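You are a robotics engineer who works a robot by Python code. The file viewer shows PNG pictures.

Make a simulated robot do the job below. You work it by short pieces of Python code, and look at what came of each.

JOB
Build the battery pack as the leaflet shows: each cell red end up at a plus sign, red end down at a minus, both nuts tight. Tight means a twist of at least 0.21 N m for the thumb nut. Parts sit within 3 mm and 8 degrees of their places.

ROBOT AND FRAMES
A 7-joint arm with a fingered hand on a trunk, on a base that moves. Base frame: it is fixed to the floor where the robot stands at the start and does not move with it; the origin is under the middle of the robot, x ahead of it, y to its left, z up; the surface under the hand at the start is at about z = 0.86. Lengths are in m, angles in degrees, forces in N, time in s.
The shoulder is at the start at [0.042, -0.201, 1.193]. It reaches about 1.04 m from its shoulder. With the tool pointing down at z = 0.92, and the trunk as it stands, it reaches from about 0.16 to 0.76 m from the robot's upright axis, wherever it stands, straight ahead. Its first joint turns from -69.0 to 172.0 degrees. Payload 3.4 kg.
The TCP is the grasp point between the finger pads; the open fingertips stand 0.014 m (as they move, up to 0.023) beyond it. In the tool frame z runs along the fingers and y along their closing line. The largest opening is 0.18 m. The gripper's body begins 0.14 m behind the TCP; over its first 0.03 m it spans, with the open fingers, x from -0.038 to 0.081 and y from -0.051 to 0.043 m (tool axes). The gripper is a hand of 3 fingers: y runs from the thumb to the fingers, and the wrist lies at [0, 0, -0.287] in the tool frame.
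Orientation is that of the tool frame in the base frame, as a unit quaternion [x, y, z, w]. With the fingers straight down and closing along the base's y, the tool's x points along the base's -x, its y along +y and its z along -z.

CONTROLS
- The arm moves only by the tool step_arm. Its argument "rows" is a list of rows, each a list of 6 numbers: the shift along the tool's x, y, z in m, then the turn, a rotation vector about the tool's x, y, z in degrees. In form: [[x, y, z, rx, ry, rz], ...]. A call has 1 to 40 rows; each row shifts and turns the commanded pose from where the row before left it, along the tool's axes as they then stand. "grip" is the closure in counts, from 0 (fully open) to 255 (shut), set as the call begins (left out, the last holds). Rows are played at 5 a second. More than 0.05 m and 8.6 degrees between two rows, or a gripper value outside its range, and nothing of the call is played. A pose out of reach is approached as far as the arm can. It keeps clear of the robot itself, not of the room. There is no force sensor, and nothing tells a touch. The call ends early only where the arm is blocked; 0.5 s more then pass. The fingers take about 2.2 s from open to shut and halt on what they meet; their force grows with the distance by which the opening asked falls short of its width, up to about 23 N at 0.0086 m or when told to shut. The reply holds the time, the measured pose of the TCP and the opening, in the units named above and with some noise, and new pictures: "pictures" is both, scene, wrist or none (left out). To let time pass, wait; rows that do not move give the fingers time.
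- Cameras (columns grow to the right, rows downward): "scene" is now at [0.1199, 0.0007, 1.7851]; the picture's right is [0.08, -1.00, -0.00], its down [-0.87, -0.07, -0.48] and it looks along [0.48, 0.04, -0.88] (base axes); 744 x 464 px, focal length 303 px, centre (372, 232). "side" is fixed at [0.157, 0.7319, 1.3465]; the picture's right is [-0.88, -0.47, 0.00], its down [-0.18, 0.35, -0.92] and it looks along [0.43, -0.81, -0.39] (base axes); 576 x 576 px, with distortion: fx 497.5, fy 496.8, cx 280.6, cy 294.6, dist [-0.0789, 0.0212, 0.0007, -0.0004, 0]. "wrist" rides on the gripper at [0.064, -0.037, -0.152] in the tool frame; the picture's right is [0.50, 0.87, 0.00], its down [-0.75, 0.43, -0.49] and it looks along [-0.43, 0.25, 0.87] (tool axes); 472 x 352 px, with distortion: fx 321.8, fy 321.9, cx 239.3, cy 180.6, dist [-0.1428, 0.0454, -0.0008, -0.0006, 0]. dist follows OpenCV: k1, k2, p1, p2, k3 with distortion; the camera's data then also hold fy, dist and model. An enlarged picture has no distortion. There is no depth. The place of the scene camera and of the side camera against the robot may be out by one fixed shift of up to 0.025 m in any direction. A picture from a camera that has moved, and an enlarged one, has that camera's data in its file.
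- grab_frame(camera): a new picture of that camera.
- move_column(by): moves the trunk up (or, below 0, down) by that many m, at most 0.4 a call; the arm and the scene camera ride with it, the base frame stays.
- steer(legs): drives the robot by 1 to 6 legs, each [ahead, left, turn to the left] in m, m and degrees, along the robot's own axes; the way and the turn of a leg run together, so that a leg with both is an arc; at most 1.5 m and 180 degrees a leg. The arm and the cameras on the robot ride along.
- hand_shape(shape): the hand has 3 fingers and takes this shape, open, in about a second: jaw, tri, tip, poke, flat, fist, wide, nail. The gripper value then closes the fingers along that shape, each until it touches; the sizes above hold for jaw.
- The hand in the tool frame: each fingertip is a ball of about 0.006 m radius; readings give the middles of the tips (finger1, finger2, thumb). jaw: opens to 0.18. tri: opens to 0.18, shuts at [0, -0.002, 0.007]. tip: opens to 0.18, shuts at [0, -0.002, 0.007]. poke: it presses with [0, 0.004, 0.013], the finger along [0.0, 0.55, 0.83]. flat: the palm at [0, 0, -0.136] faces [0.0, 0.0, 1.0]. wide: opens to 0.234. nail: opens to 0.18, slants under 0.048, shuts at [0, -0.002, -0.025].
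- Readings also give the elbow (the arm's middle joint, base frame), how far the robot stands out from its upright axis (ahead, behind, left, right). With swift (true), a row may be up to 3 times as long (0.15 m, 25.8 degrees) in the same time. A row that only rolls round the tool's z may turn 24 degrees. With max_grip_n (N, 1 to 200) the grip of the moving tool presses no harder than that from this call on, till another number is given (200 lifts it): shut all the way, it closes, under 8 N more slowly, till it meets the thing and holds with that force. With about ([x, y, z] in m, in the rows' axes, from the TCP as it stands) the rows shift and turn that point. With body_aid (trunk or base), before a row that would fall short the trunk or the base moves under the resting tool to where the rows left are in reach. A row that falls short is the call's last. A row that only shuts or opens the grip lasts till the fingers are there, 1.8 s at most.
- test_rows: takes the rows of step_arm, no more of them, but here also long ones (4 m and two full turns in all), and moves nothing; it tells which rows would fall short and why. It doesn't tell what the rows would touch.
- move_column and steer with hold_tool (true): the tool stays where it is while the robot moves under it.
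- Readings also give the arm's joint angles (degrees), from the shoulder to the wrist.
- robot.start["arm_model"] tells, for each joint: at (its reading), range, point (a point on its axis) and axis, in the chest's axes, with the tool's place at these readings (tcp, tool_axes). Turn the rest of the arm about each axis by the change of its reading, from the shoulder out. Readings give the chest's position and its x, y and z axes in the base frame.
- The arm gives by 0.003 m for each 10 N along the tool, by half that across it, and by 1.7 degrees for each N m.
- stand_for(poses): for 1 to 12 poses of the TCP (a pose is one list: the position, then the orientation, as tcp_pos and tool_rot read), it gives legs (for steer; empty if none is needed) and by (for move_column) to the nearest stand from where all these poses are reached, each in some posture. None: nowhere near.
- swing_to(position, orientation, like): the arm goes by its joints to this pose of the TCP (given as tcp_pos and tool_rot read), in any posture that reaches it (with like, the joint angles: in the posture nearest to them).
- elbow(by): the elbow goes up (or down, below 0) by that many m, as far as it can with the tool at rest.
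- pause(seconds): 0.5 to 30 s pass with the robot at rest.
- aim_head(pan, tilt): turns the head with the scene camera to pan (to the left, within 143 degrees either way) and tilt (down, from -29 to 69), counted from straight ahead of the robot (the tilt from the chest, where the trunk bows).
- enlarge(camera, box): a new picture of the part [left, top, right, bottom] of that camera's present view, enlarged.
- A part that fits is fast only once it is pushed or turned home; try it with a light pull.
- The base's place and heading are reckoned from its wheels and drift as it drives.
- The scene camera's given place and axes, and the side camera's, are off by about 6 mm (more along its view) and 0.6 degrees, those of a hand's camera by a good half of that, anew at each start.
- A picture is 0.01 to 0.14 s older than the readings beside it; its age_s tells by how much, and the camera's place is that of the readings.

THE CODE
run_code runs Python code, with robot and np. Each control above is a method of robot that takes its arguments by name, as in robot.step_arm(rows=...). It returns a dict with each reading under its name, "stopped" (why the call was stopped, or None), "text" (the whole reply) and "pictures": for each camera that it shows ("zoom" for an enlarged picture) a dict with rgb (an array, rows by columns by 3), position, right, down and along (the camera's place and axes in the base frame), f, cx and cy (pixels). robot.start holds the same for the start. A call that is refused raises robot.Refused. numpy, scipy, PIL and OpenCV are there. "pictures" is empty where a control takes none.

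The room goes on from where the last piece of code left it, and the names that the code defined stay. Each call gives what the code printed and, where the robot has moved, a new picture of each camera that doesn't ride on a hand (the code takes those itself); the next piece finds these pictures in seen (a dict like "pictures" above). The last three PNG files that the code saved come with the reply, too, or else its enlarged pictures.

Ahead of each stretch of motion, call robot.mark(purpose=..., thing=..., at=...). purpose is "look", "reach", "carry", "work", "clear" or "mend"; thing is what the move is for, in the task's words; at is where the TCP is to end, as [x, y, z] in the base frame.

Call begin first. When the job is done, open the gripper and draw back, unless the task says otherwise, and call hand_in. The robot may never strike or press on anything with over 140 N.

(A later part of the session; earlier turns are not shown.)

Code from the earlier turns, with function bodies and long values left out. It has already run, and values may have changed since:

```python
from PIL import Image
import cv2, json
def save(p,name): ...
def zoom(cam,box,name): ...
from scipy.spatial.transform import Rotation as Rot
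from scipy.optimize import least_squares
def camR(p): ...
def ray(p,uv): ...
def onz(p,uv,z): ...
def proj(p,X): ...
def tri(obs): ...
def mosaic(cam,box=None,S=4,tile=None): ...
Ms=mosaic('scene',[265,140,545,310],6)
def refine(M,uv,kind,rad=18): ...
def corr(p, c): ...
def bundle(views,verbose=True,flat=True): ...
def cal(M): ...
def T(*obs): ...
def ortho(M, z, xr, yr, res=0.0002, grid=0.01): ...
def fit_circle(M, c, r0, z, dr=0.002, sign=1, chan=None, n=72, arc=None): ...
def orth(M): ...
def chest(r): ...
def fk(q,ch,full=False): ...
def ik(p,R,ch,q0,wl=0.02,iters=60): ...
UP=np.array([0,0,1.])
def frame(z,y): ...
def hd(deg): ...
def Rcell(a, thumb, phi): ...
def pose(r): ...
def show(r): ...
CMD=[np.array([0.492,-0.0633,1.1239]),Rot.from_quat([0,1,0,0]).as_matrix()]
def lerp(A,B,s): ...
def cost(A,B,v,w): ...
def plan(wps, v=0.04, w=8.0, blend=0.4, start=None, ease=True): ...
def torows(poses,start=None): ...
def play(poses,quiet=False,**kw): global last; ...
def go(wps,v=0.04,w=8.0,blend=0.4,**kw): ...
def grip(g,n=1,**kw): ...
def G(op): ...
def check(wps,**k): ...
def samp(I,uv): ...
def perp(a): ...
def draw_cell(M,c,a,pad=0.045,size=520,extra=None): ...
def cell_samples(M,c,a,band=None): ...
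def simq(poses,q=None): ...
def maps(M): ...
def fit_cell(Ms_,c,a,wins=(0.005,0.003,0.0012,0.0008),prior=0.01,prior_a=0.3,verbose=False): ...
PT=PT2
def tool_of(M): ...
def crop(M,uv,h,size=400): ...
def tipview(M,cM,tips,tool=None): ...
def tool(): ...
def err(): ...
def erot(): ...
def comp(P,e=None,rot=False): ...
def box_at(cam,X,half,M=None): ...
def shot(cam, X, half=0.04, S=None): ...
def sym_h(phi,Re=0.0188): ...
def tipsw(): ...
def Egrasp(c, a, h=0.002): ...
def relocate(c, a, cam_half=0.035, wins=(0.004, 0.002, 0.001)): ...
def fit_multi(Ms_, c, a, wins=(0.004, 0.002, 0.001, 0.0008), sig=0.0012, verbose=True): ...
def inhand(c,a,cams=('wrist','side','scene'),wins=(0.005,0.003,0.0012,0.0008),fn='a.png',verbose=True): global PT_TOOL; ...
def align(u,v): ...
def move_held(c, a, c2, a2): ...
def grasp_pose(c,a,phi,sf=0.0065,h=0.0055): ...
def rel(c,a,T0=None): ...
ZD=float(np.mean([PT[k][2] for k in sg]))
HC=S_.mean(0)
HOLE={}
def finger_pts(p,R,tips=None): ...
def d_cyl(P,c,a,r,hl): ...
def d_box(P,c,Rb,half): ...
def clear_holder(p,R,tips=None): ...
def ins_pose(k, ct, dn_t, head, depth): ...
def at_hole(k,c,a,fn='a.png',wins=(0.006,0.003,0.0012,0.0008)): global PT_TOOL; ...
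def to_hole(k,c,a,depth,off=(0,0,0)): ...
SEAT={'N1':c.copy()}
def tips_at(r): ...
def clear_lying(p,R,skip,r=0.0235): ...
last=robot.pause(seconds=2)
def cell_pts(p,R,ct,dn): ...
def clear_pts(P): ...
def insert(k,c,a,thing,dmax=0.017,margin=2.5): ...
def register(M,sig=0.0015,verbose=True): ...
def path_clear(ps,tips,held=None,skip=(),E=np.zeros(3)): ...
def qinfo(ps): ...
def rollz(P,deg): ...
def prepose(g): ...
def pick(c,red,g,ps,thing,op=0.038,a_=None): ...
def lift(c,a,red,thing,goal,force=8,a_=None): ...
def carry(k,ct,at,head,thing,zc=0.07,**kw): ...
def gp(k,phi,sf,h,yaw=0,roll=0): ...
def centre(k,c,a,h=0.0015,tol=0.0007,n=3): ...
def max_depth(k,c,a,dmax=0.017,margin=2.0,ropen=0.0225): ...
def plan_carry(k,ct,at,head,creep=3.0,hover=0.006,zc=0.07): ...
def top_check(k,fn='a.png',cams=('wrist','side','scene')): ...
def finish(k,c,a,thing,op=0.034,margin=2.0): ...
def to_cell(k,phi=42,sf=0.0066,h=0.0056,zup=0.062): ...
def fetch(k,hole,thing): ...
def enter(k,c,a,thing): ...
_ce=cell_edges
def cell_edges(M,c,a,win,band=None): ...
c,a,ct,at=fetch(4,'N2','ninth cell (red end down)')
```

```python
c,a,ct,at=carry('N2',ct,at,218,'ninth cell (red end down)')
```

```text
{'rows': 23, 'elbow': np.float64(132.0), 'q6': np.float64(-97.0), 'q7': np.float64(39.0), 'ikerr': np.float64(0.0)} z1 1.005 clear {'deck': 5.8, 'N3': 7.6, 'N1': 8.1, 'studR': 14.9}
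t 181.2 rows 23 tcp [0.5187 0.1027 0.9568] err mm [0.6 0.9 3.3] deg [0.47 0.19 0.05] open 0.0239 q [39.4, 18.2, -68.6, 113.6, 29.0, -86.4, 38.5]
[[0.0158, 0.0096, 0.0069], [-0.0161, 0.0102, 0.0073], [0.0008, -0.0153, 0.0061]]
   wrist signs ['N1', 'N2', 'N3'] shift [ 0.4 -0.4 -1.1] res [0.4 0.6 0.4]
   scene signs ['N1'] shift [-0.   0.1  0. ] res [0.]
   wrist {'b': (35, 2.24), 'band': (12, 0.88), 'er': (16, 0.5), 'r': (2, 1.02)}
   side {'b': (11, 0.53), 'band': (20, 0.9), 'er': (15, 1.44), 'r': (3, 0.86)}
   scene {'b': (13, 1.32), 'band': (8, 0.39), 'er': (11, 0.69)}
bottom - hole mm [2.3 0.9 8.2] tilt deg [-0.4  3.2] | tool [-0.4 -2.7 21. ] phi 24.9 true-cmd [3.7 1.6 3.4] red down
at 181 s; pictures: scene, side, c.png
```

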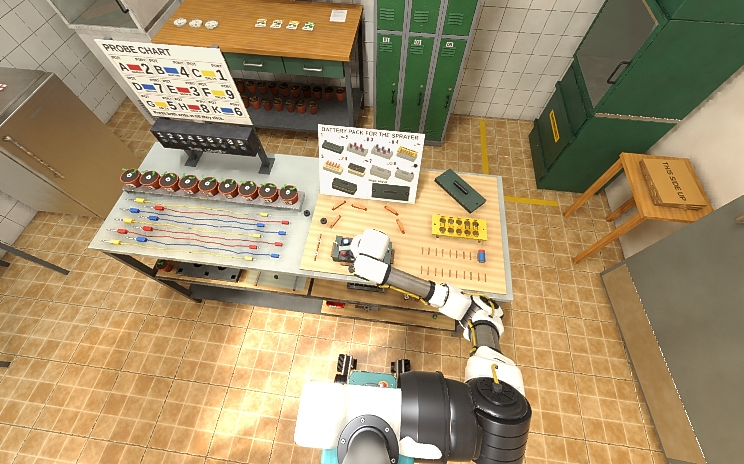

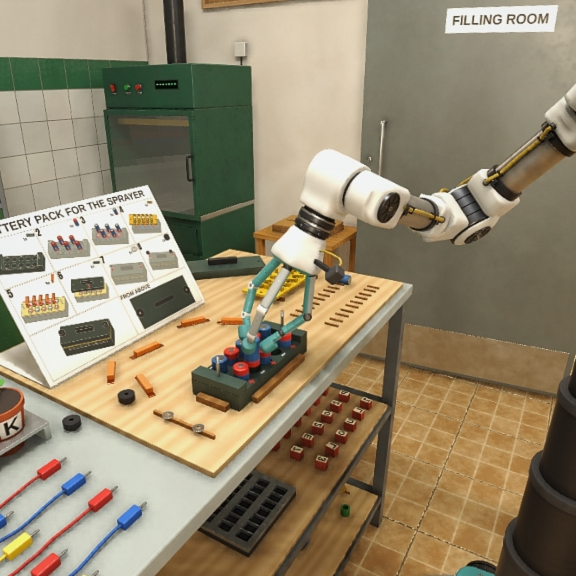

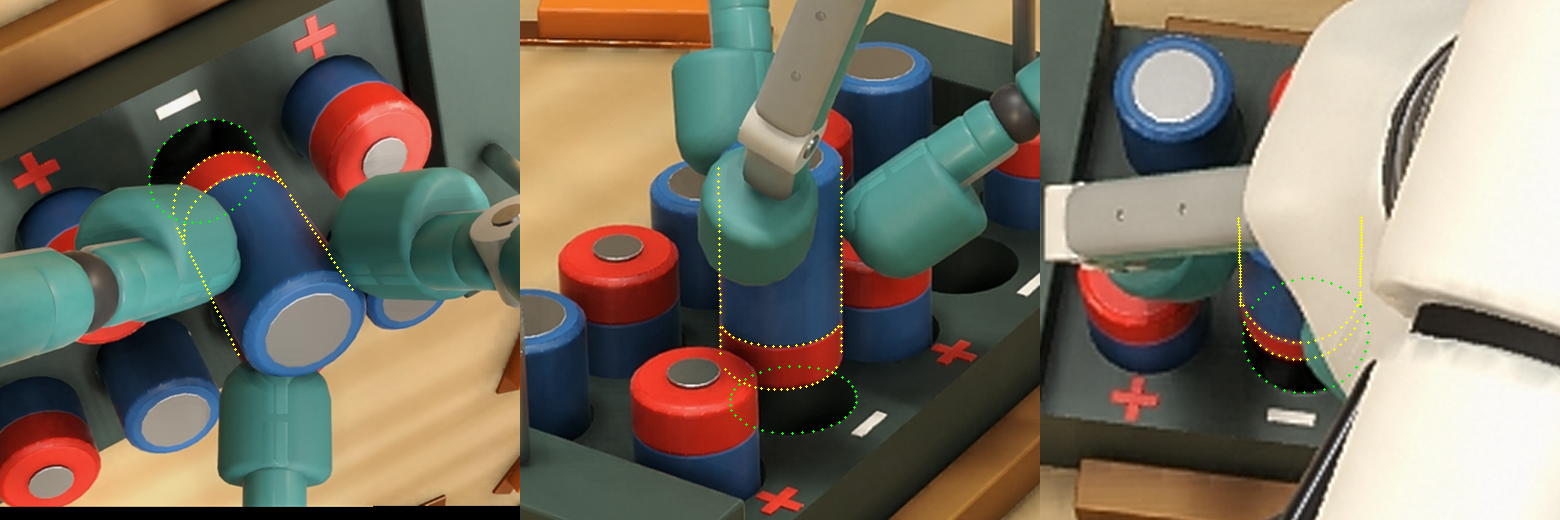

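```python
def disc_obs(M,c,a):
    # centre of the metal disc on the blue end, as a pixel
    X=c-a*0.0252; u,v=perp(a); g=cv2.GaussianBlur(M['rgb'].astype(np.float32),(0,0),0.8); g=g[...,2]-g[...,0]; r0=0.0098; off=np.zeros(2)
    for it in range(3):
        th=np.linspace(0,2*np.pi,72,endpoint=False); rr=np.linspace(r0-0.0025,r0+0.0025,81)
        L=np.stack([off[0]+np.outer(np.cos(th),rr),off[1]+np.outer(np.sin(th),rr)],-1); P=X+L[...,:1]*u+L[...,1:]*v
        pr=samp(g,proj(M,P.reshape(-1,3)).reshape(72,81,2)); kk=np.gradient(pr,axis=1)[:,2:-2].argmax(1)+2; E=L[np.arange(72),kk]
        s=least_squares(lambda x:(np.linalg.norm(E-x[:2],axis=1)-x[2])/0.0001,[off[0],off[1],r0],loss='cauchy'); off=s.x[:2]; r0=s.x[2]
    return off[0]*u+off[1]*v,r0,np.median(np.abs(s.fun))*0.1
_ath=at_hole
def at_hole(k,c,a,fn='a.png',wins=(0.006,0.003,0.0012,0.0008)):
    global PT_TOOL
    X=(c+HOLE[k])/2
    raw=[shot('wrist',X,0.065),shot('side',X,0.075),shot('scene',X,0.075)]
    reg=[register(cal(M)) for M in raw]
    c,a,d,cs_=fit_multi([r[0] for r in reg],c,a,wins=wins,sig=0.0003 if reg[0][2]>=2 else 0.001)
    if a[2]<0:
        dd,r0,e=disc_obs(cs_[0],c,a); print('   disc offset mm',np.round(dd*1000,1),round(r0*1000,1),round(e,2))
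        if e<0.2 and abs(r0-0.0098)<0.0006:
            b=c+a*0.016; t=c-a*0.0252+dd; a=(b-t)/np.linalg.norm(b-t); c=b-a*0.016
    th=np.linspace(0,2*np.pi,40); ring=HOLE[k]+0.0135*np.stack([np.cos(th),np.sin(th),0*th],1)
    if fn: Image.fromarray(np.hstack([draw_cell(M,c,a,pad=0.055,extra=ring) for M in cs_])).save(fn)
    p,R=tool_of(raw[0]); p=p+reg[0][1]+d; PT_TOOL=(p,R); ct,at=R.T@(c-p),R.T@a
    dn=a*-np.sign(a[2]); b=c+dn*0.0248
    print('bottom - hole mm',np.round((b-HOLE[k])*1000,1),'tilt deg',np.round(np.degrees(dn[:2]),1),'| tool',np.round(ct*1000,1),at,'phi',round(np.degrees(np.arccos(abs(at[2]))),1),'true-cmd',np.round((p-CMD[0])*1000,1),'red up' if a[2]>0 else 'red down')
    return c,a,ct,at
c,a,ct,at=at_hole('N2',c,a,fn='c.png',wins=(0.002,0.0012,0.0008))
```

```text
wrist signs ['N1', 'N2', 'N3'] shift [ 0.4 -0.5 -1.1] res [0.2 0.5 0.3]
   scene signs ['N1'] shift [0.  0.1 0. ] res [0.]
   wrist {'b': (31, 1.68), 'band': (12, 0.67), 'er': (15, 0.48), 'r': (3, 0.76)}
   side {'b': (10, 1.11), 'band': (20, 0.8), 'er': (15, 1.16), 'r': (3, 2.3)}
   scene {'b': (14, 1.33), 'band': (7, 0.62), 'er': (10, 0.27)}
   disc offset mm [-1.7  0.4  0. ] 9.0 0.14
bottom - hole mm [2.  0.7 8.3] tilt deg [-1.  2.] | tool [-0.2 -2.4 20.9] [ 0.0233 -0.4391  0.8981] phi 26.1 true-cmd [3.6 1.6 3.4] red down
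at 181 s; pictures: c.png
```

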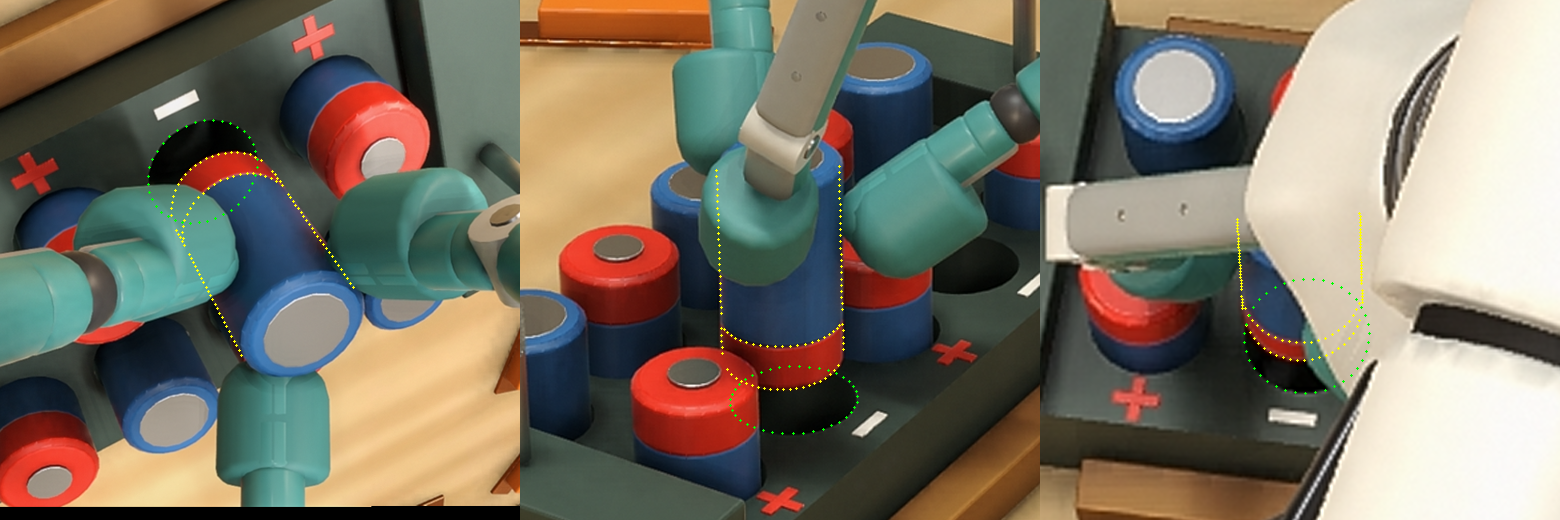

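```python
import inspect
def at_hole(k,c,a,fn='a.png',wins=(0.006,0.003,0.0012,0.0008)):
    global PT_TOOL
    X=(c+HOLE[k])/2
    raw=[shot('wrist',X,0.065),shot('side',X,0.075),shot('scene',X,0.075)]
    reg=[register(cal(M)) for M in raw]
    c,a,d,cs_=fit_multi([r[0] for r in reg],c,a,wins=wins,sig=0.0003 if reg[0][2]>=2 else 0.001,verbose=False)
    if a[2]<0:
        dd,r0,e=disc_obs(cs_[0],c,a); print('   disc offset mm',np.round(dd*1000,1),round(r0*1000,1),round(e,2))
        if e<0.2 and abs(r0-0.0091)<0.0005:
            b=c+a*0.016; t=c-a*0.0252+dd*0.85; a=(b-t)/np.linalg.norm(b-t); c=b-a*0.016
    th=np.linspace(0,2*np.pi,40); ring=HOLE[k]+0.0135*np.stack([np.cos(th),np.sin(th),0*th],1)
    if fn: Image.fromarray(np.hstack([draw_cell(M,c,a,pad=0.055,extra=ring) for M in cs_])).save(fn)
    p,R=tool_of(raw[0]); p=p+reg[0][1]+d; PT_TOOL=(p,R); ct,at=R.T@(c-p),R.T@a
    dn=a*-np.sign(a[2]); b=c+dn*0.0248
    print('bottom - hole mm',np.round((b-HOLE[k])*1000,1),'tilt deg',np.round(np.degrees(dn[:2]),1),'| tool',np.round(ct*1000,1),at,'phi',round(np.degrees(np.arccos(abs(at[2]))),1),'true-cmd',np.round((p-CMD[0])*1000,1),'red up' if a[2]>0 else 'red down')
    return c,a,ct,at
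c,a,ct,at=at_hole('N2',c,a,fn=None,wins=(0.002,0.0012,0.0008))
c,a,ok=enter('N2',c,a,'ninth cell (red end down)')
```

```text
wrist signs ['N1', 'N2', 'N3'] shift [ 0.4 -0.5 -1.1] res [0.2 0.5 0.3]
   scene signs ['N1'] shift [0.  0.1 0. ] res [0.]
   disc offset mm [-1.6  0.5  0. ] 9.0 0.13
bottom - hole mm [2.4 0.6 8.3] tilt deg [1.  1.5] | tool [ 0.2 -2.7 20.8] [-0.0059 -0.4185  0.9082] phi 24.7 true-cmd [3.7 1.6 3.4] red down
   wrist signs ['N1', 'N2', 'N3'] shift [ 0.6 -0.3  0.9] res [0.2 0.3 0.6]
   scene signs ['N1'] shift [0.1 0.2 0.1] res [0.]
   disc offset mm [-1.9  0.2  0.1] 9.0 0.13
bottom - hole mm [-0.8 -0.1  2.3] tilt deg [ 0.2 -0.1] | tool [ 0.4 -2.7 20.6] [-0.0075 -0.4163  0.9092] phi 24.6 true-cmd [3.  1.3 3.4] red down
[[0.0158, 0.0096, 0.0069], [-0.0161, 0.0102, 0.0073], [0.0008, -0.0153, 0.0061]]
   wrist signs ['N1', 'N2', 'N3'] shift [ 0.1 -1.2 -0.6] res [0.4 0.5 0.1]
   scene signs ['N1'] shift [0.2 0.1 0.1] res [0.]
   disc offset mm [-0.9  0.1  0. ] 8.8 0.06
bottom - hole mm [ 0.3  0.2 -5.2] tilt deg [0.7 0. ] | tool [ 0.3 -2.5 20.5] [-0.0167 -0.4031  0.915 ] phi 23.8 true-cmd [3.1 1.2 3.6] red down
depth 11.0 {'N1': np.float64(3.4), 'N3': np.float64(6.6), 'F2': np.float64(11.5)} {'N1': np.float64(2.1), 'N3': np.float64(5.9), 'F2': np.float64(9.9)}
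t 185.5 rows 1 tcp [0.516  0.1042 0.9365] err mm [-1.2  1.3  2.6] deg [0.22 0.38 0.21] open 0.0333 q [39.6, 17.7, -70.1, 111.2, 29.5, -86.0, 38.5]
N2 disc seen in 1 views
at 186 s; pictures: scene, side, c.png, b.png, a.png
```

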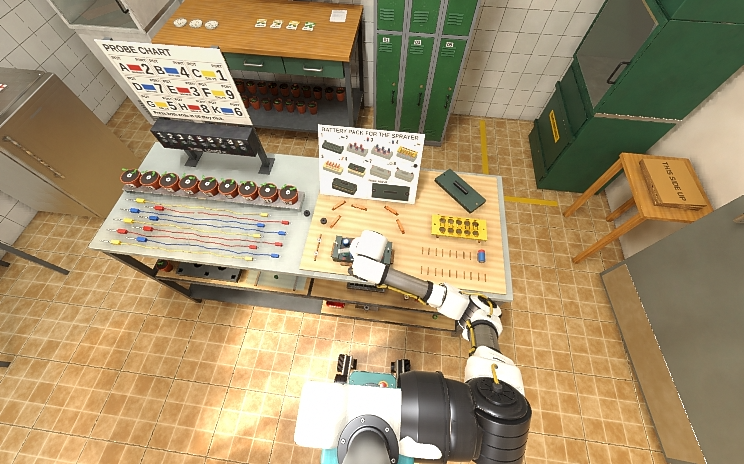

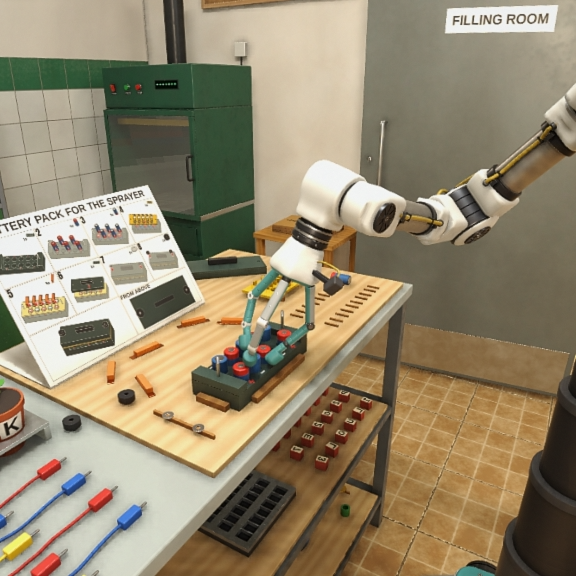

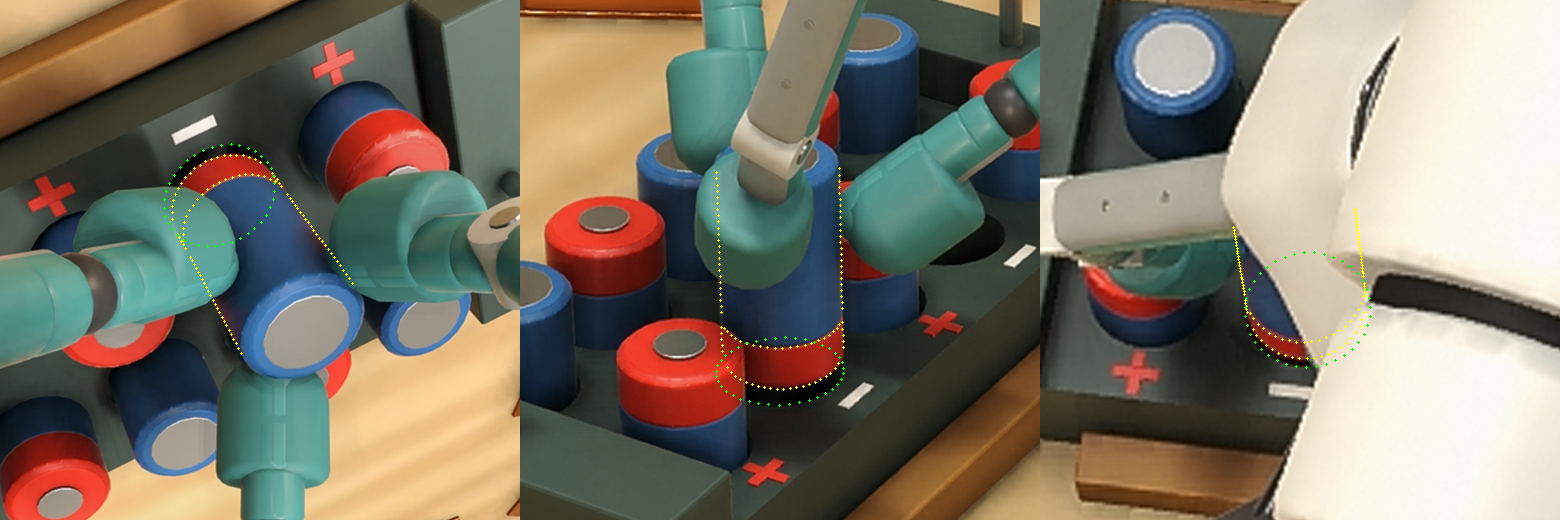

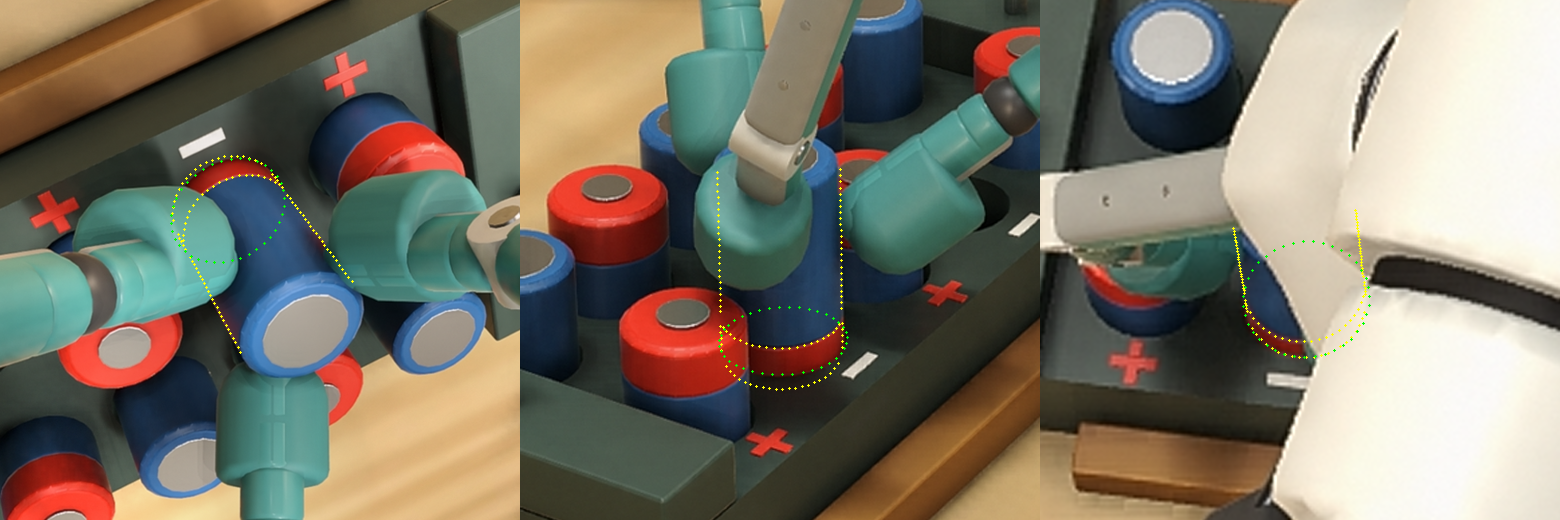

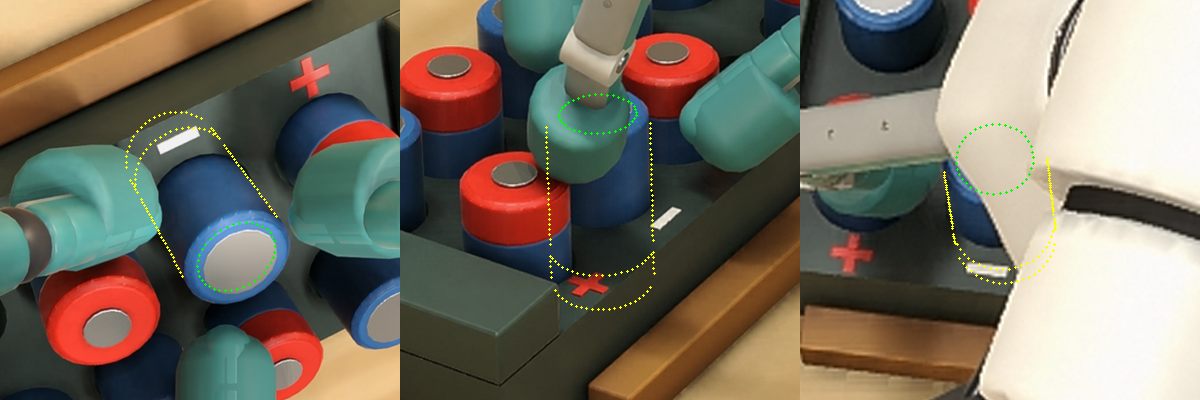

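```python
c,a,ct,at=fetch(5,'N4','tenth cell (red end down)')
top_check('N2',None,cams=('side','scene'))
E_HOLE=np.array([0.0028,0.0015,0.0028])
rr=rel(c,a); assert rr[:2,2].mean()<-2 and rr[:2,0].min()>4.5
c,a,ct,at=carry('N4',ct,at,216,'tenth cell (red end down)')
```

```text
{'rows': 22, 'elbow': np.float64(131.0), 'q6': np.float64(-92.0), 'q7': np.float64(-67.0), 'ikerr': np.float64(0.0)} 0.06 {5: 8.3, 'studR': 23.4, 'N3': 28.0, 'N2': 36.3}
t 190.4 rows 22 tcp [ 0.53   -0.3966  0.898 ] err mm [ 0.7  0.7 -0.4] deg [ 0.26 -0.1  -0.04] open 0.0377 q [46.1, 77.2, -101.5, 110.5, -21.6, -38.0, -67.6]
cell world [ 0.5656 -0.3974  0.8861] [ 0.9988 -0.048   0.002 ] | tool [  0.3 -13.8  32.1] [-0.0048 -0.6713  0.7412] phi 42.2 | cam shift [-0.3  0.  -0.5] true-cmd [ 3.2  1.9 -1. ]
t 191.5 rows 4 tcp [ 0.5467 -0.3972  0.8937] err mm [0.4 1.1 1.1] deg [ 0.33 -0.1  -0.18] open 0.0377 q [46.9, 75.4, -101.0, 108.1, -19.9, -37.0, -68.5]
cell world [ 0.5656 -0.3974  0.8861] [ 0.9987 -0.0506 -0.0001] | tool [ 0.7 -5.9 17.2] [-0.0019 -0.6688  0.7434] phi 42.0 | cam shift [-0.1  0.5 -0.8] true-cmd [2.6 2.5 0.6]
[[  5.  -21.1  -5.9  21.9]
 [  4.6  23.2  -7.3  24.3]
 [ 29.4   0.1  21.   21. ]] tool-goal [0.  0.7 0.8]
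t 193.0 rows 1 tcp [ 0.5471 -0.3976  0.8938] err mm [0.8 0.7 1.2] deg [ 0.26 -0.02 -0.22] open 0.0264 q [46.8, 75.4, -101.0, 108.1, -20.1, -37.1, -68.4]
[[0.016, 0.009, 0.0071], [-0.0165, 0.0091, 0.0064], [0.0003, -0.0164, 0.0063]]
cell world [ 0.5653 -0.398   0.886 ] [ 0.9993 -0.0386 -0.001 ] | tool [ 0.2 -5.4 16.9] [-0.0155 -0.6659  0.7459] phi 41.8 | cam shift [-0.1  0.8 -0.4] true-cmd [2.8 1.4 0.6]
[[  7.4 -15.5  -4.3  16.1]
 [  7.3  17.   -3.7  17.4]
 [ 23.9  -0.2  15.3  15.3]]
t 194.4 rows 4 tcp [ 0.5477 -0.3976  0.9125] err mm [ 1.4  0.7 -0.1] deg [ 0.3   0.08 -0.11] open 0.0247 q [48.3, 77.2, -100.8, 111.2, -16.8, -37.7, -71.6]
[[0.016, 0.009, 0.0071], [-0.0165, 0.0091, 0.0064], [0.001, -0.014, 0.0058]]
cell world [ 0.5649 -0.3977  0.9013] [ 0.9718 -0.0544 -0.2294] | tool [ 0.1 -2.7 19.4] [ 0.0026 -0.4817  0.8764] phi 28.8 | cam shift [-0.2  0.3 -0.2] true-cmd [ 2.4  1.5 -0.3]
[[  8.1 -15.9  -4.4  16.5]
 [  7.3  16.6  -4.   17.1]
 [ 18.   -1.   16.4  16.5]]
N2 top disc - hole mm [ 0.5  0.3 24.8] ['side', 'scene'] [0.1 0.1]
{'rows': 23, 'elbow': np.float64(132.0), 'q6': np.float64(-91.0), 'q7': np.float64(42.0), 'ikerr': np.float64(0.0)} z1 0.99 clear {'deck': 5.8, 'N5': 7.6, 'N3': 8.1, 'studR': 13.7}
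t 199.5 rows 23 tcp [0.5154 0.0364 0.9527] err mm [2.4 1.8 1.8] deg [0.37 0.02 0.03] open 0.0241 q [42.7, 29.3, -72.8, 120.1, 32.2, -82.5, 43.5]
[[0.016, 0.009, 0.0071], [-0.0174, 0.0107, 0.0072], [-0.0001, -0.0152, 0.0063]]
   wrist signs ['N2', 'N3', 'N4', 'N5'] shift [-0.4 -0.3  0.2] res [0.2 0.4 0.7 0.3]
   scene signs ['N1', 'N2', 'N3'] shift [0.  0.1 0.1] res [0.5 0.5 0.2]
   disc offset mm [-1.2  0.3  0. ] 8.9 0.09
bottom - hole mm [1.2 0.4 5.7] tilt deg [0.2 0.1] | tool [ 0.4 -2.5 20.1] [-0.0022 -0.4345  0.9007] phi 25.8 true-cmd [4.3 1.8 2.7] red down
at 199 s; pictures: scene, side, a.png, c.png
```

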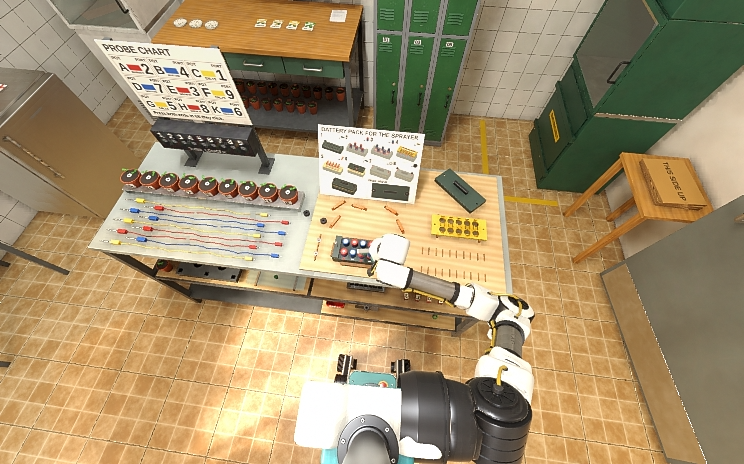

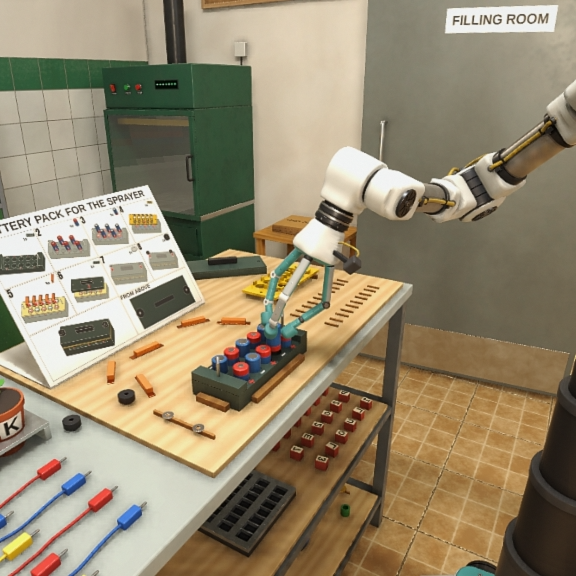

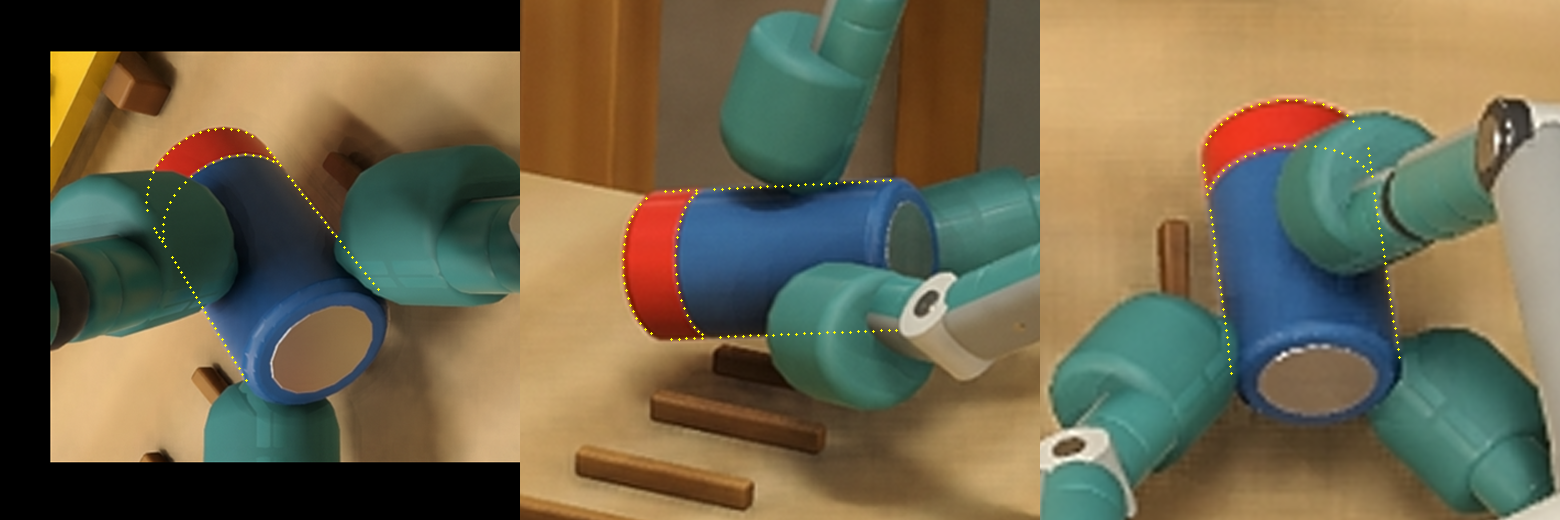

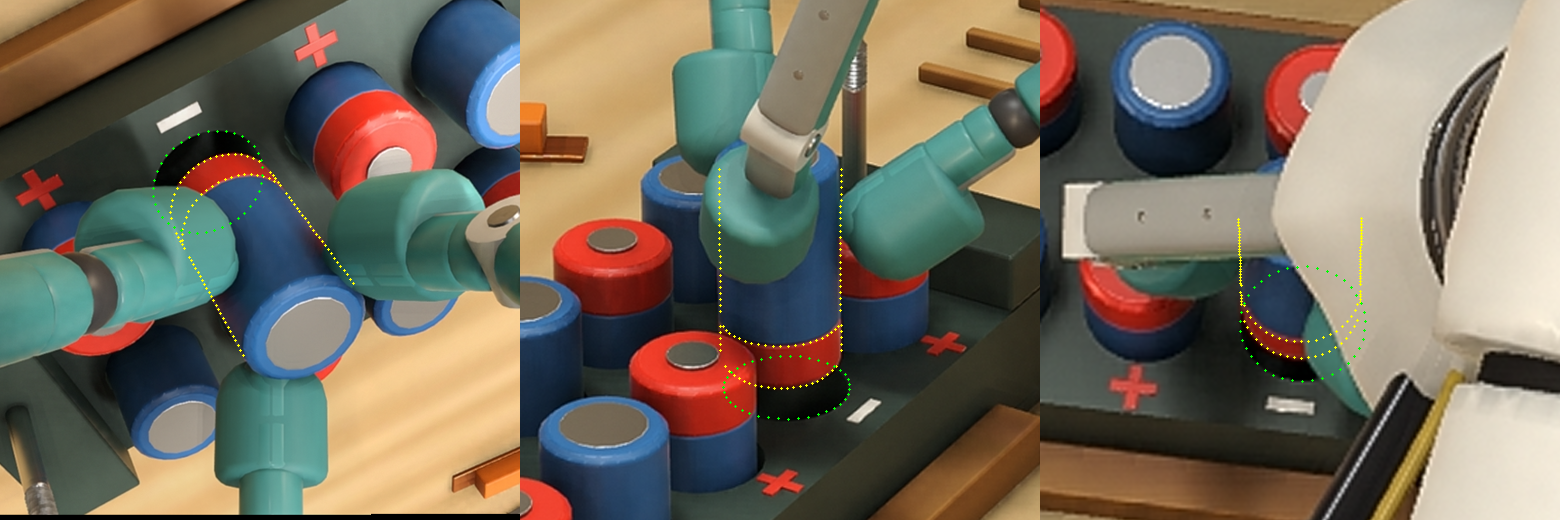

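```python
c,a,ok=enter('N4',c,a,'tenth cell (red end down)')
Msp=register(cal(mosaic('scene',[290,160,515,305],6)))[0]
Mdp=register(cal(mosaic('side',[60,240,340,440],6)))[0]
save(Msp,'d.png'); save(Mdp,'e.png')
Image.fromarray(ortho(Msp,0.891,(0.62,0.76),(-0.44,-0.19),0.0002,0.01)).save('f.png')
```

```text
[[0.016, 0.009, 0.0071], [-0.0161, 0.0094, 0.0075], [-0.0001, -0.0152, 0.0063]]
   wrist signs ['N2', 'N3', 'N4', 'N5'] shift [ 1.8 -1.4 -0.1] res [0.5 0.6 0.5 0.4]
   scene signs ['N1', 'N2', 'N3', 'N4'] shift [ 0.2  0.1 -0.3] res [0.3 0.3 0.1 0.6]
   disc offset mm [-0.8  0.  -0. ] 8.8 0.04
bottom - hole mm [ 0.1 -0.2 -5.9] tilt deg [1.2 0. ] | tool [ 0.3 -2.2 20.4] [-0.0142 -0.4132  0.9105] phi 24.4 true-cmd [3.4 1.2 2.4] red down
depth 10.5 {'N3': np.float64(3.5), 'N5': np.float64(6.8), 'F4': np.float64(13.0)} {'N3': np.float64(2.4), 'N5': np.float64(7.0), 'F4': np.float64(11.1)}
t 202.4 rows 1 tcp [0.5132 0.0368 0.9381] err mm [0.9 2.2 2.8] deg [-0.04  0.28  0.21] open 0.0343 q [41.9, 29.0, -73.4, 118.7, 31.5, -81.7, 43.2]
N4 disc seen in 1 views
   scene signs ['N1', 'N2', 'N3', 'N4'] shift [ 0.1 -0.  -0.2] res [0.1 0.4 0.4 0.8]
at 202 s; pictures: scene, side, d.png, e.png, f.png
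```

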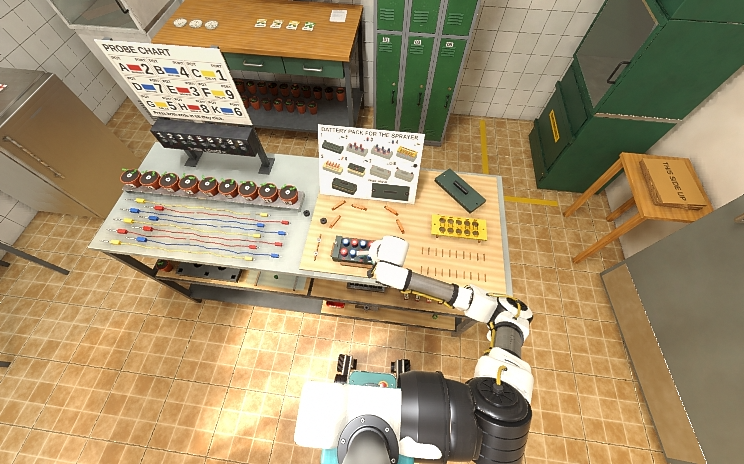

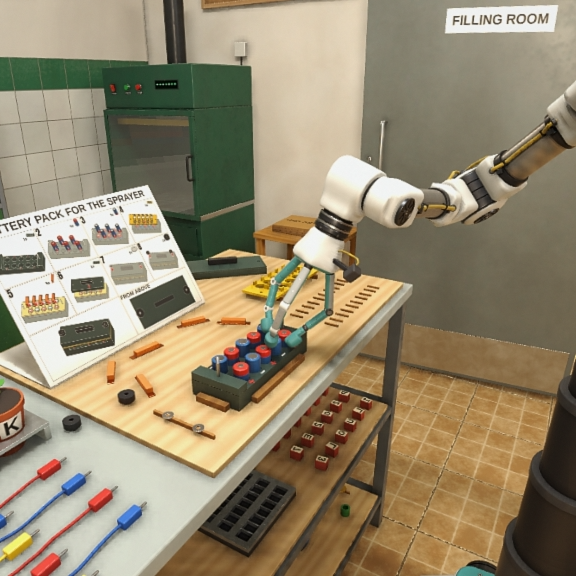

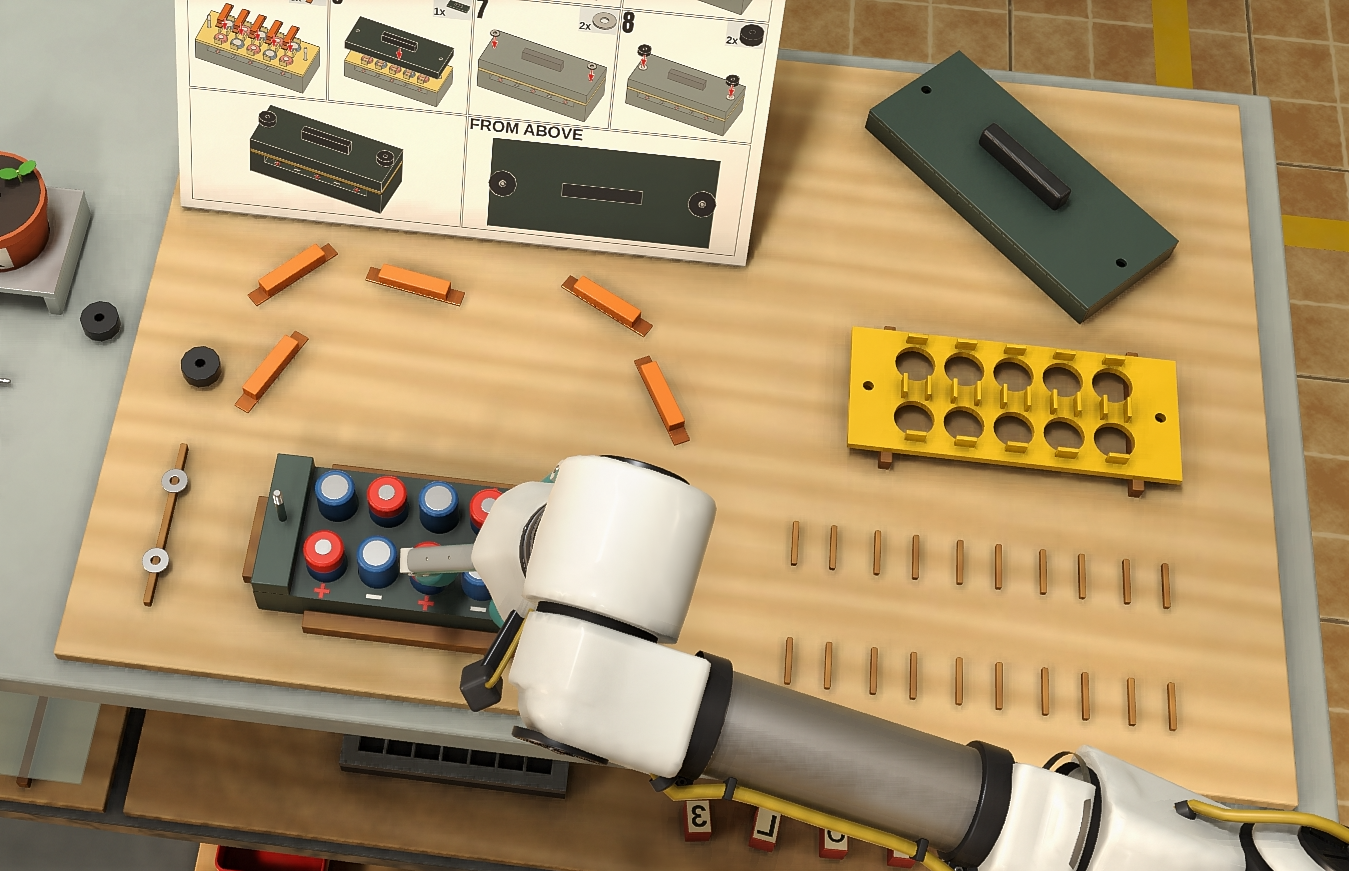

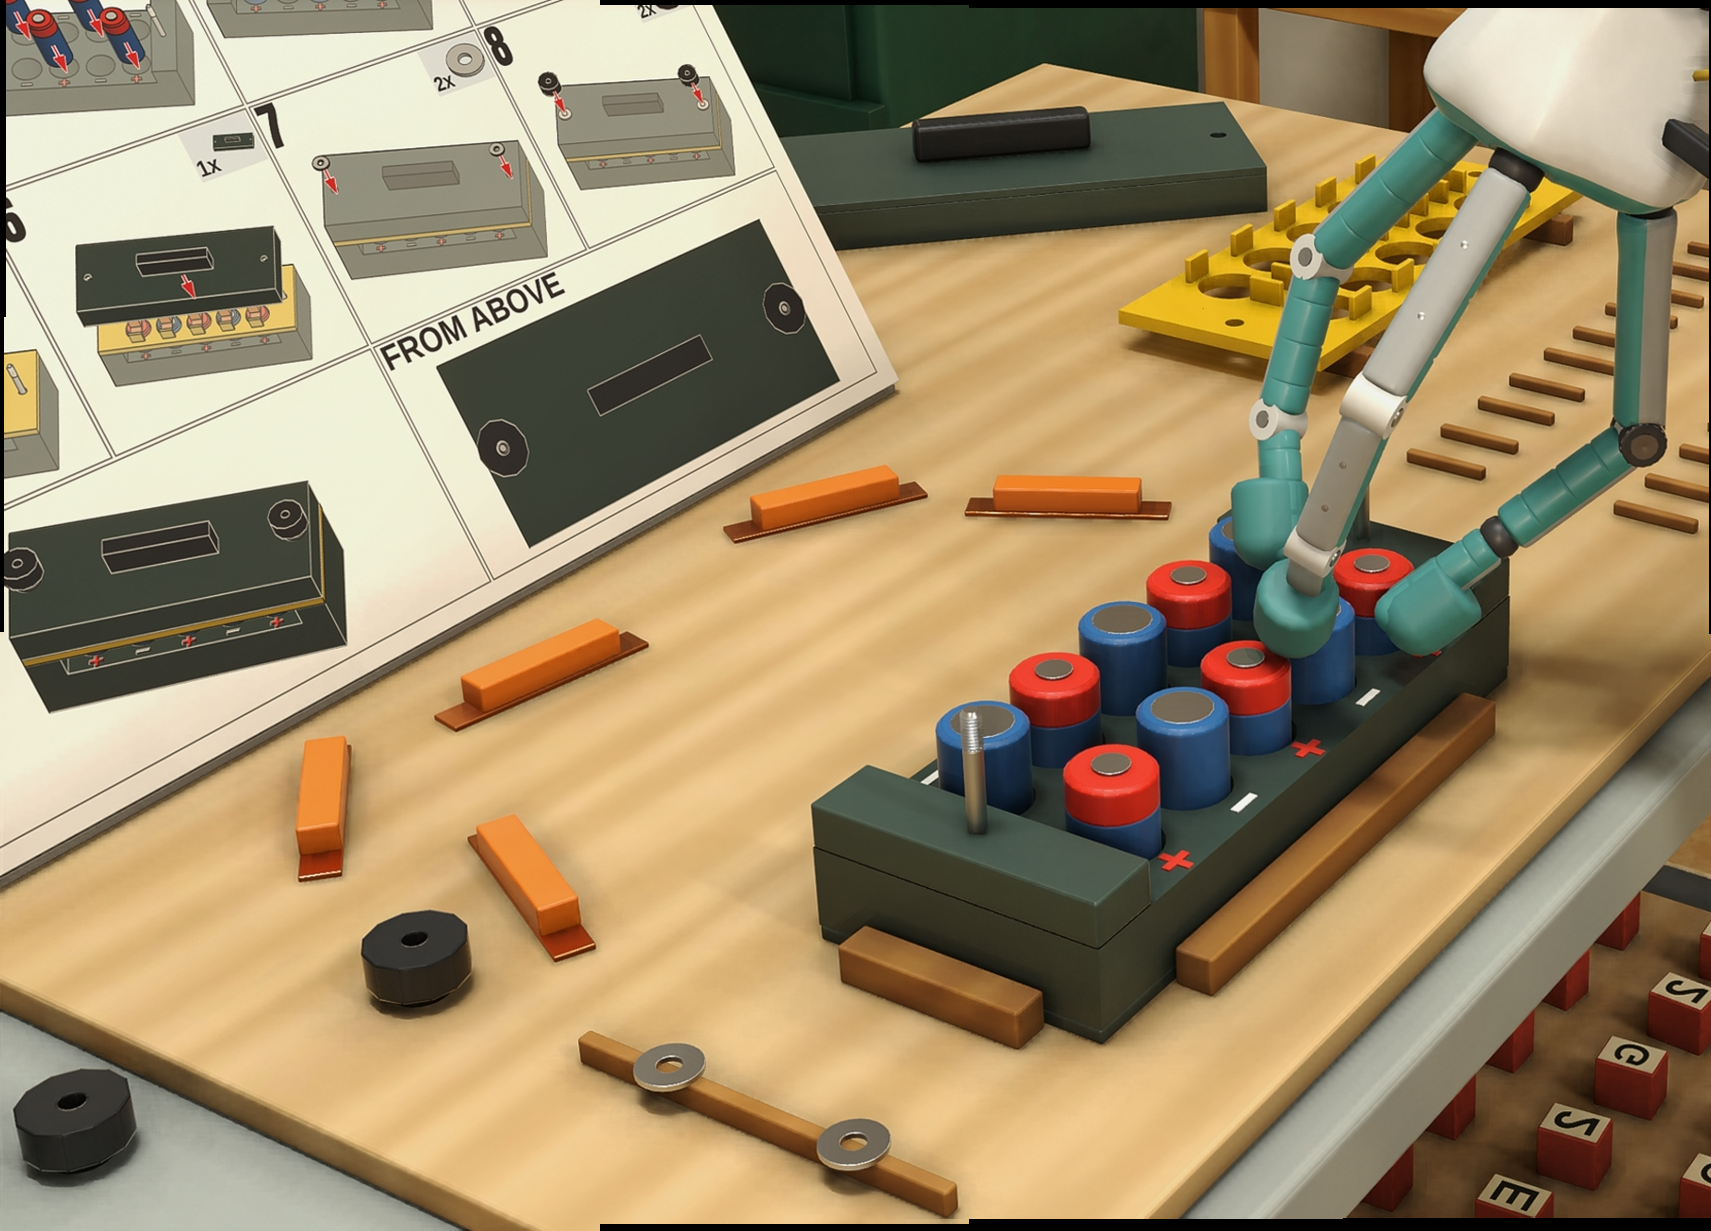

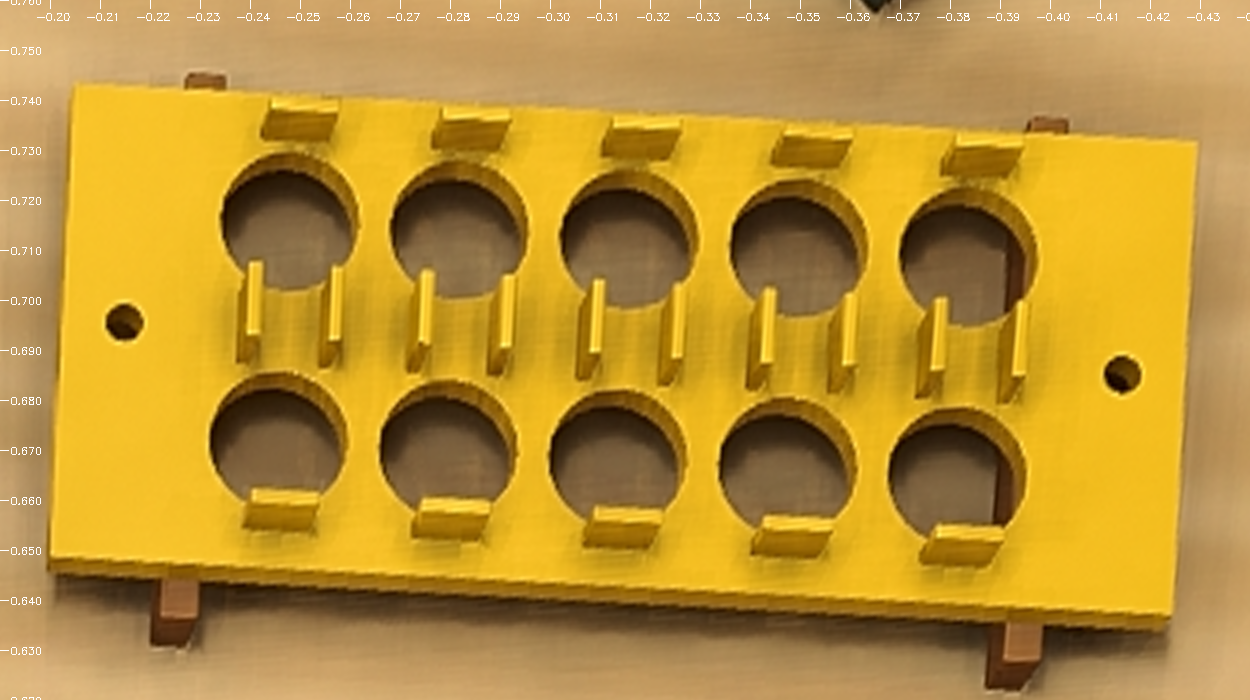

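```python
print('LH',T((Msp,(926,90)),(cal(Ms),(1147,86))),PT['LH2'],onz(Msp,(926,90),PT['LH2'][2]),onz(Msp,(1121,263),PT['LH2'][2]))
print('handle top ends',T((Msp,(988,128)),(Mdp,(915,123))),T((Msp,(1064,192)),(Mdp,(1087,110))))
def Rv(head): return frame(-UP,-hd(head))
ch=chest(last); 
tg={'plate':([0.708,-0.316,0.895],177),'lid':([0.88,-0.325,0.91],220),'l1':([0.745,0.2,0.885],220),'l3':([0.735,-0.03,0.885],220),'hold':([0.56,0.073,1.0],177),'F5':([0.54,0.005,0.95],267),'N1':([0.55,0.14,0.95],267),'nutB':([0.718,0.332,0.88],250),'nutA':([0.68,0.25,0.89],250),'W1':([0.53,0.26,0.89],250),'sR':([0.54,-0.027,0.97],250)}
for b in ([0.125,0,-0.11],[0.125,0.04,-0.11],[0.1,0.15,-0.11]):
    print(b)
    for k,(p,h) in tg.items():
        q,e,m=ik(np.array(p),Rv(h),(ch[0]+b+np.array([0.011,0,0]),Rot.from_rotvec([0,0.04,0]).as_matrix()),[60,30,-65,90,80,-90,240-h],wl=0.01,iters=50); print('  ',k,np.round(q),round(e,4),round(m))
```

```text
LH (array([ 0.9557, -0.2629,  0.8967]), array([0.4, 0.4])) [ 0.8094 -0.3974  0.8949] [ 0.957  -0.2637  0.8949] [ 0.8089 -0.3975  0.8949]
handle top ends (array([ 0.9103, -0.3035,  0.9131]), array([0.8, 0.8])) (array([ 0.854 , -0.3554,  0.9133]), array([0.9, 0.9]))
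[0.125, 0, -0.11]
   plate [ 68.  54. -73. 101.  76. -90.  48.] 0.0 25
   lid [ 79.  25. -73.  43.  74. -89. -23.] 0.0 26
   l1 [ 78. -13. -85.  54.  74. -88.  26.] 0.0 10
   l3 [ 75.  23. -83.  91.  74. -90.  27.] 0.0 25
   hold [ 89.  19. -86. 120.  89. -94. 104.] 0.0 21
   F5 [ 81.  29. -87. 129.  81. -94.  12.] 0.0 15
   N1 [ 84.   9. -89. 112.  82. -92.  16.] 0.0 23
   nutB [ 83. -23. -79.   2.  73. -78. -34.] 0.393 0
   nutA [ 77. -14. -88.  64.  75. -89.   8.] 0.0 9
   W1 [ 76.  -9. -92.  94.  74. -91.  33.] 0.0 14
   sR [ 83.  34. -85. 132.  84. -95.  27.] 0.0 12
[0.125, 0.04, -0.11]
   plate [ 67.  57. -71.  99.  76. -89.  43.] 0.0 26
   lid [ 80.  24. -73.  36.  74. -88. -30.] 0.0 27
   l1 [ 77.  -5. -85.  64.  74. -89.  28.] 0.0 18
   l3 [ 74.  27. -82.  94.  74. -90.  25.] 0.0 25
   hold [ 88.  25. -85. 124.  89. -94. 102.] 0.0 20
   F5 [ 79.  35. -86. 132.  80. -95.   9.] 0.0 12
   N1 [ 83.  15. -89. 118.  82. -93.  16.] 0.0 22
   nutB [ 80. -23. -92.  32.  81. -83.  -7.] 0.1354 0
   nutA [ 77.  -7. -87.  73.  75. -90.  10.] 0.0 16
   W1 [ 76.  -3. -92. 101.  74. -91.  34.] 0.0 20
   sR [ 81.  40. -83. 135.  84. -95.  24.] 0.0 9
[0.1, 0.15, -0.11]
   plate [ 67.  58. -68.  83.  77. -88.  26.] 0.0 27
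   lid [ 85.  21. -89.  12.  90. -82. -49.] 0.0499 10
   l1 [ 76.   9. -83.  74.  74. -90.  24.] 0.0 25
   l3 [ 73.  36. -78.  91.  75. -90.  13.] 0.0 25
   hold [ 85.  40. -82. 128.  88. -96.  90.] 0.0 16
   F5 [ 74.  51. -79. 133.  80. -95.  -6.] 0.0 11
   N1 [ 81.  31. -86. 125.  81. -94.   6.] 0.0 19
   nutB [ 77.  -9. -85.  59.  74. -88.  -2.] 0.0 14
   nutA [ 77.   8. -86.  85.  75. -90.   7.] 0.0 25
   W1 [ 75.  13. -91. 113.  73. -92.  30.] 0.0 23
   sR [ 75.  55. -76. 134.  83. -96.   7.] 0.0 10
at 202 s; pictures: none, as the robot has not moved
```

```python
import inspect
Ms3=register(cal(mosaic('scene',[100,0,744,400],3)))[0]
Md3=register(cal(mosaic('side',None,3)))[0]
Image.fromarray(Ms3['rgb']).save('a.png'); Image.fromarray(Md3['rgb']).save('b.png')
print(Ms3['rgb'].shape,Md3['rgb'].shape)
```

```text
   scene signs ['N1', 'N2', 'N3', 'N4'] shift [-0.2 -0.3 -0.1] res [0.2 0.1 0.5 0.2]
(1199, 1932, 3) (1819, 1818, 3)
at 202 s; pictures: a.png, b.png
```

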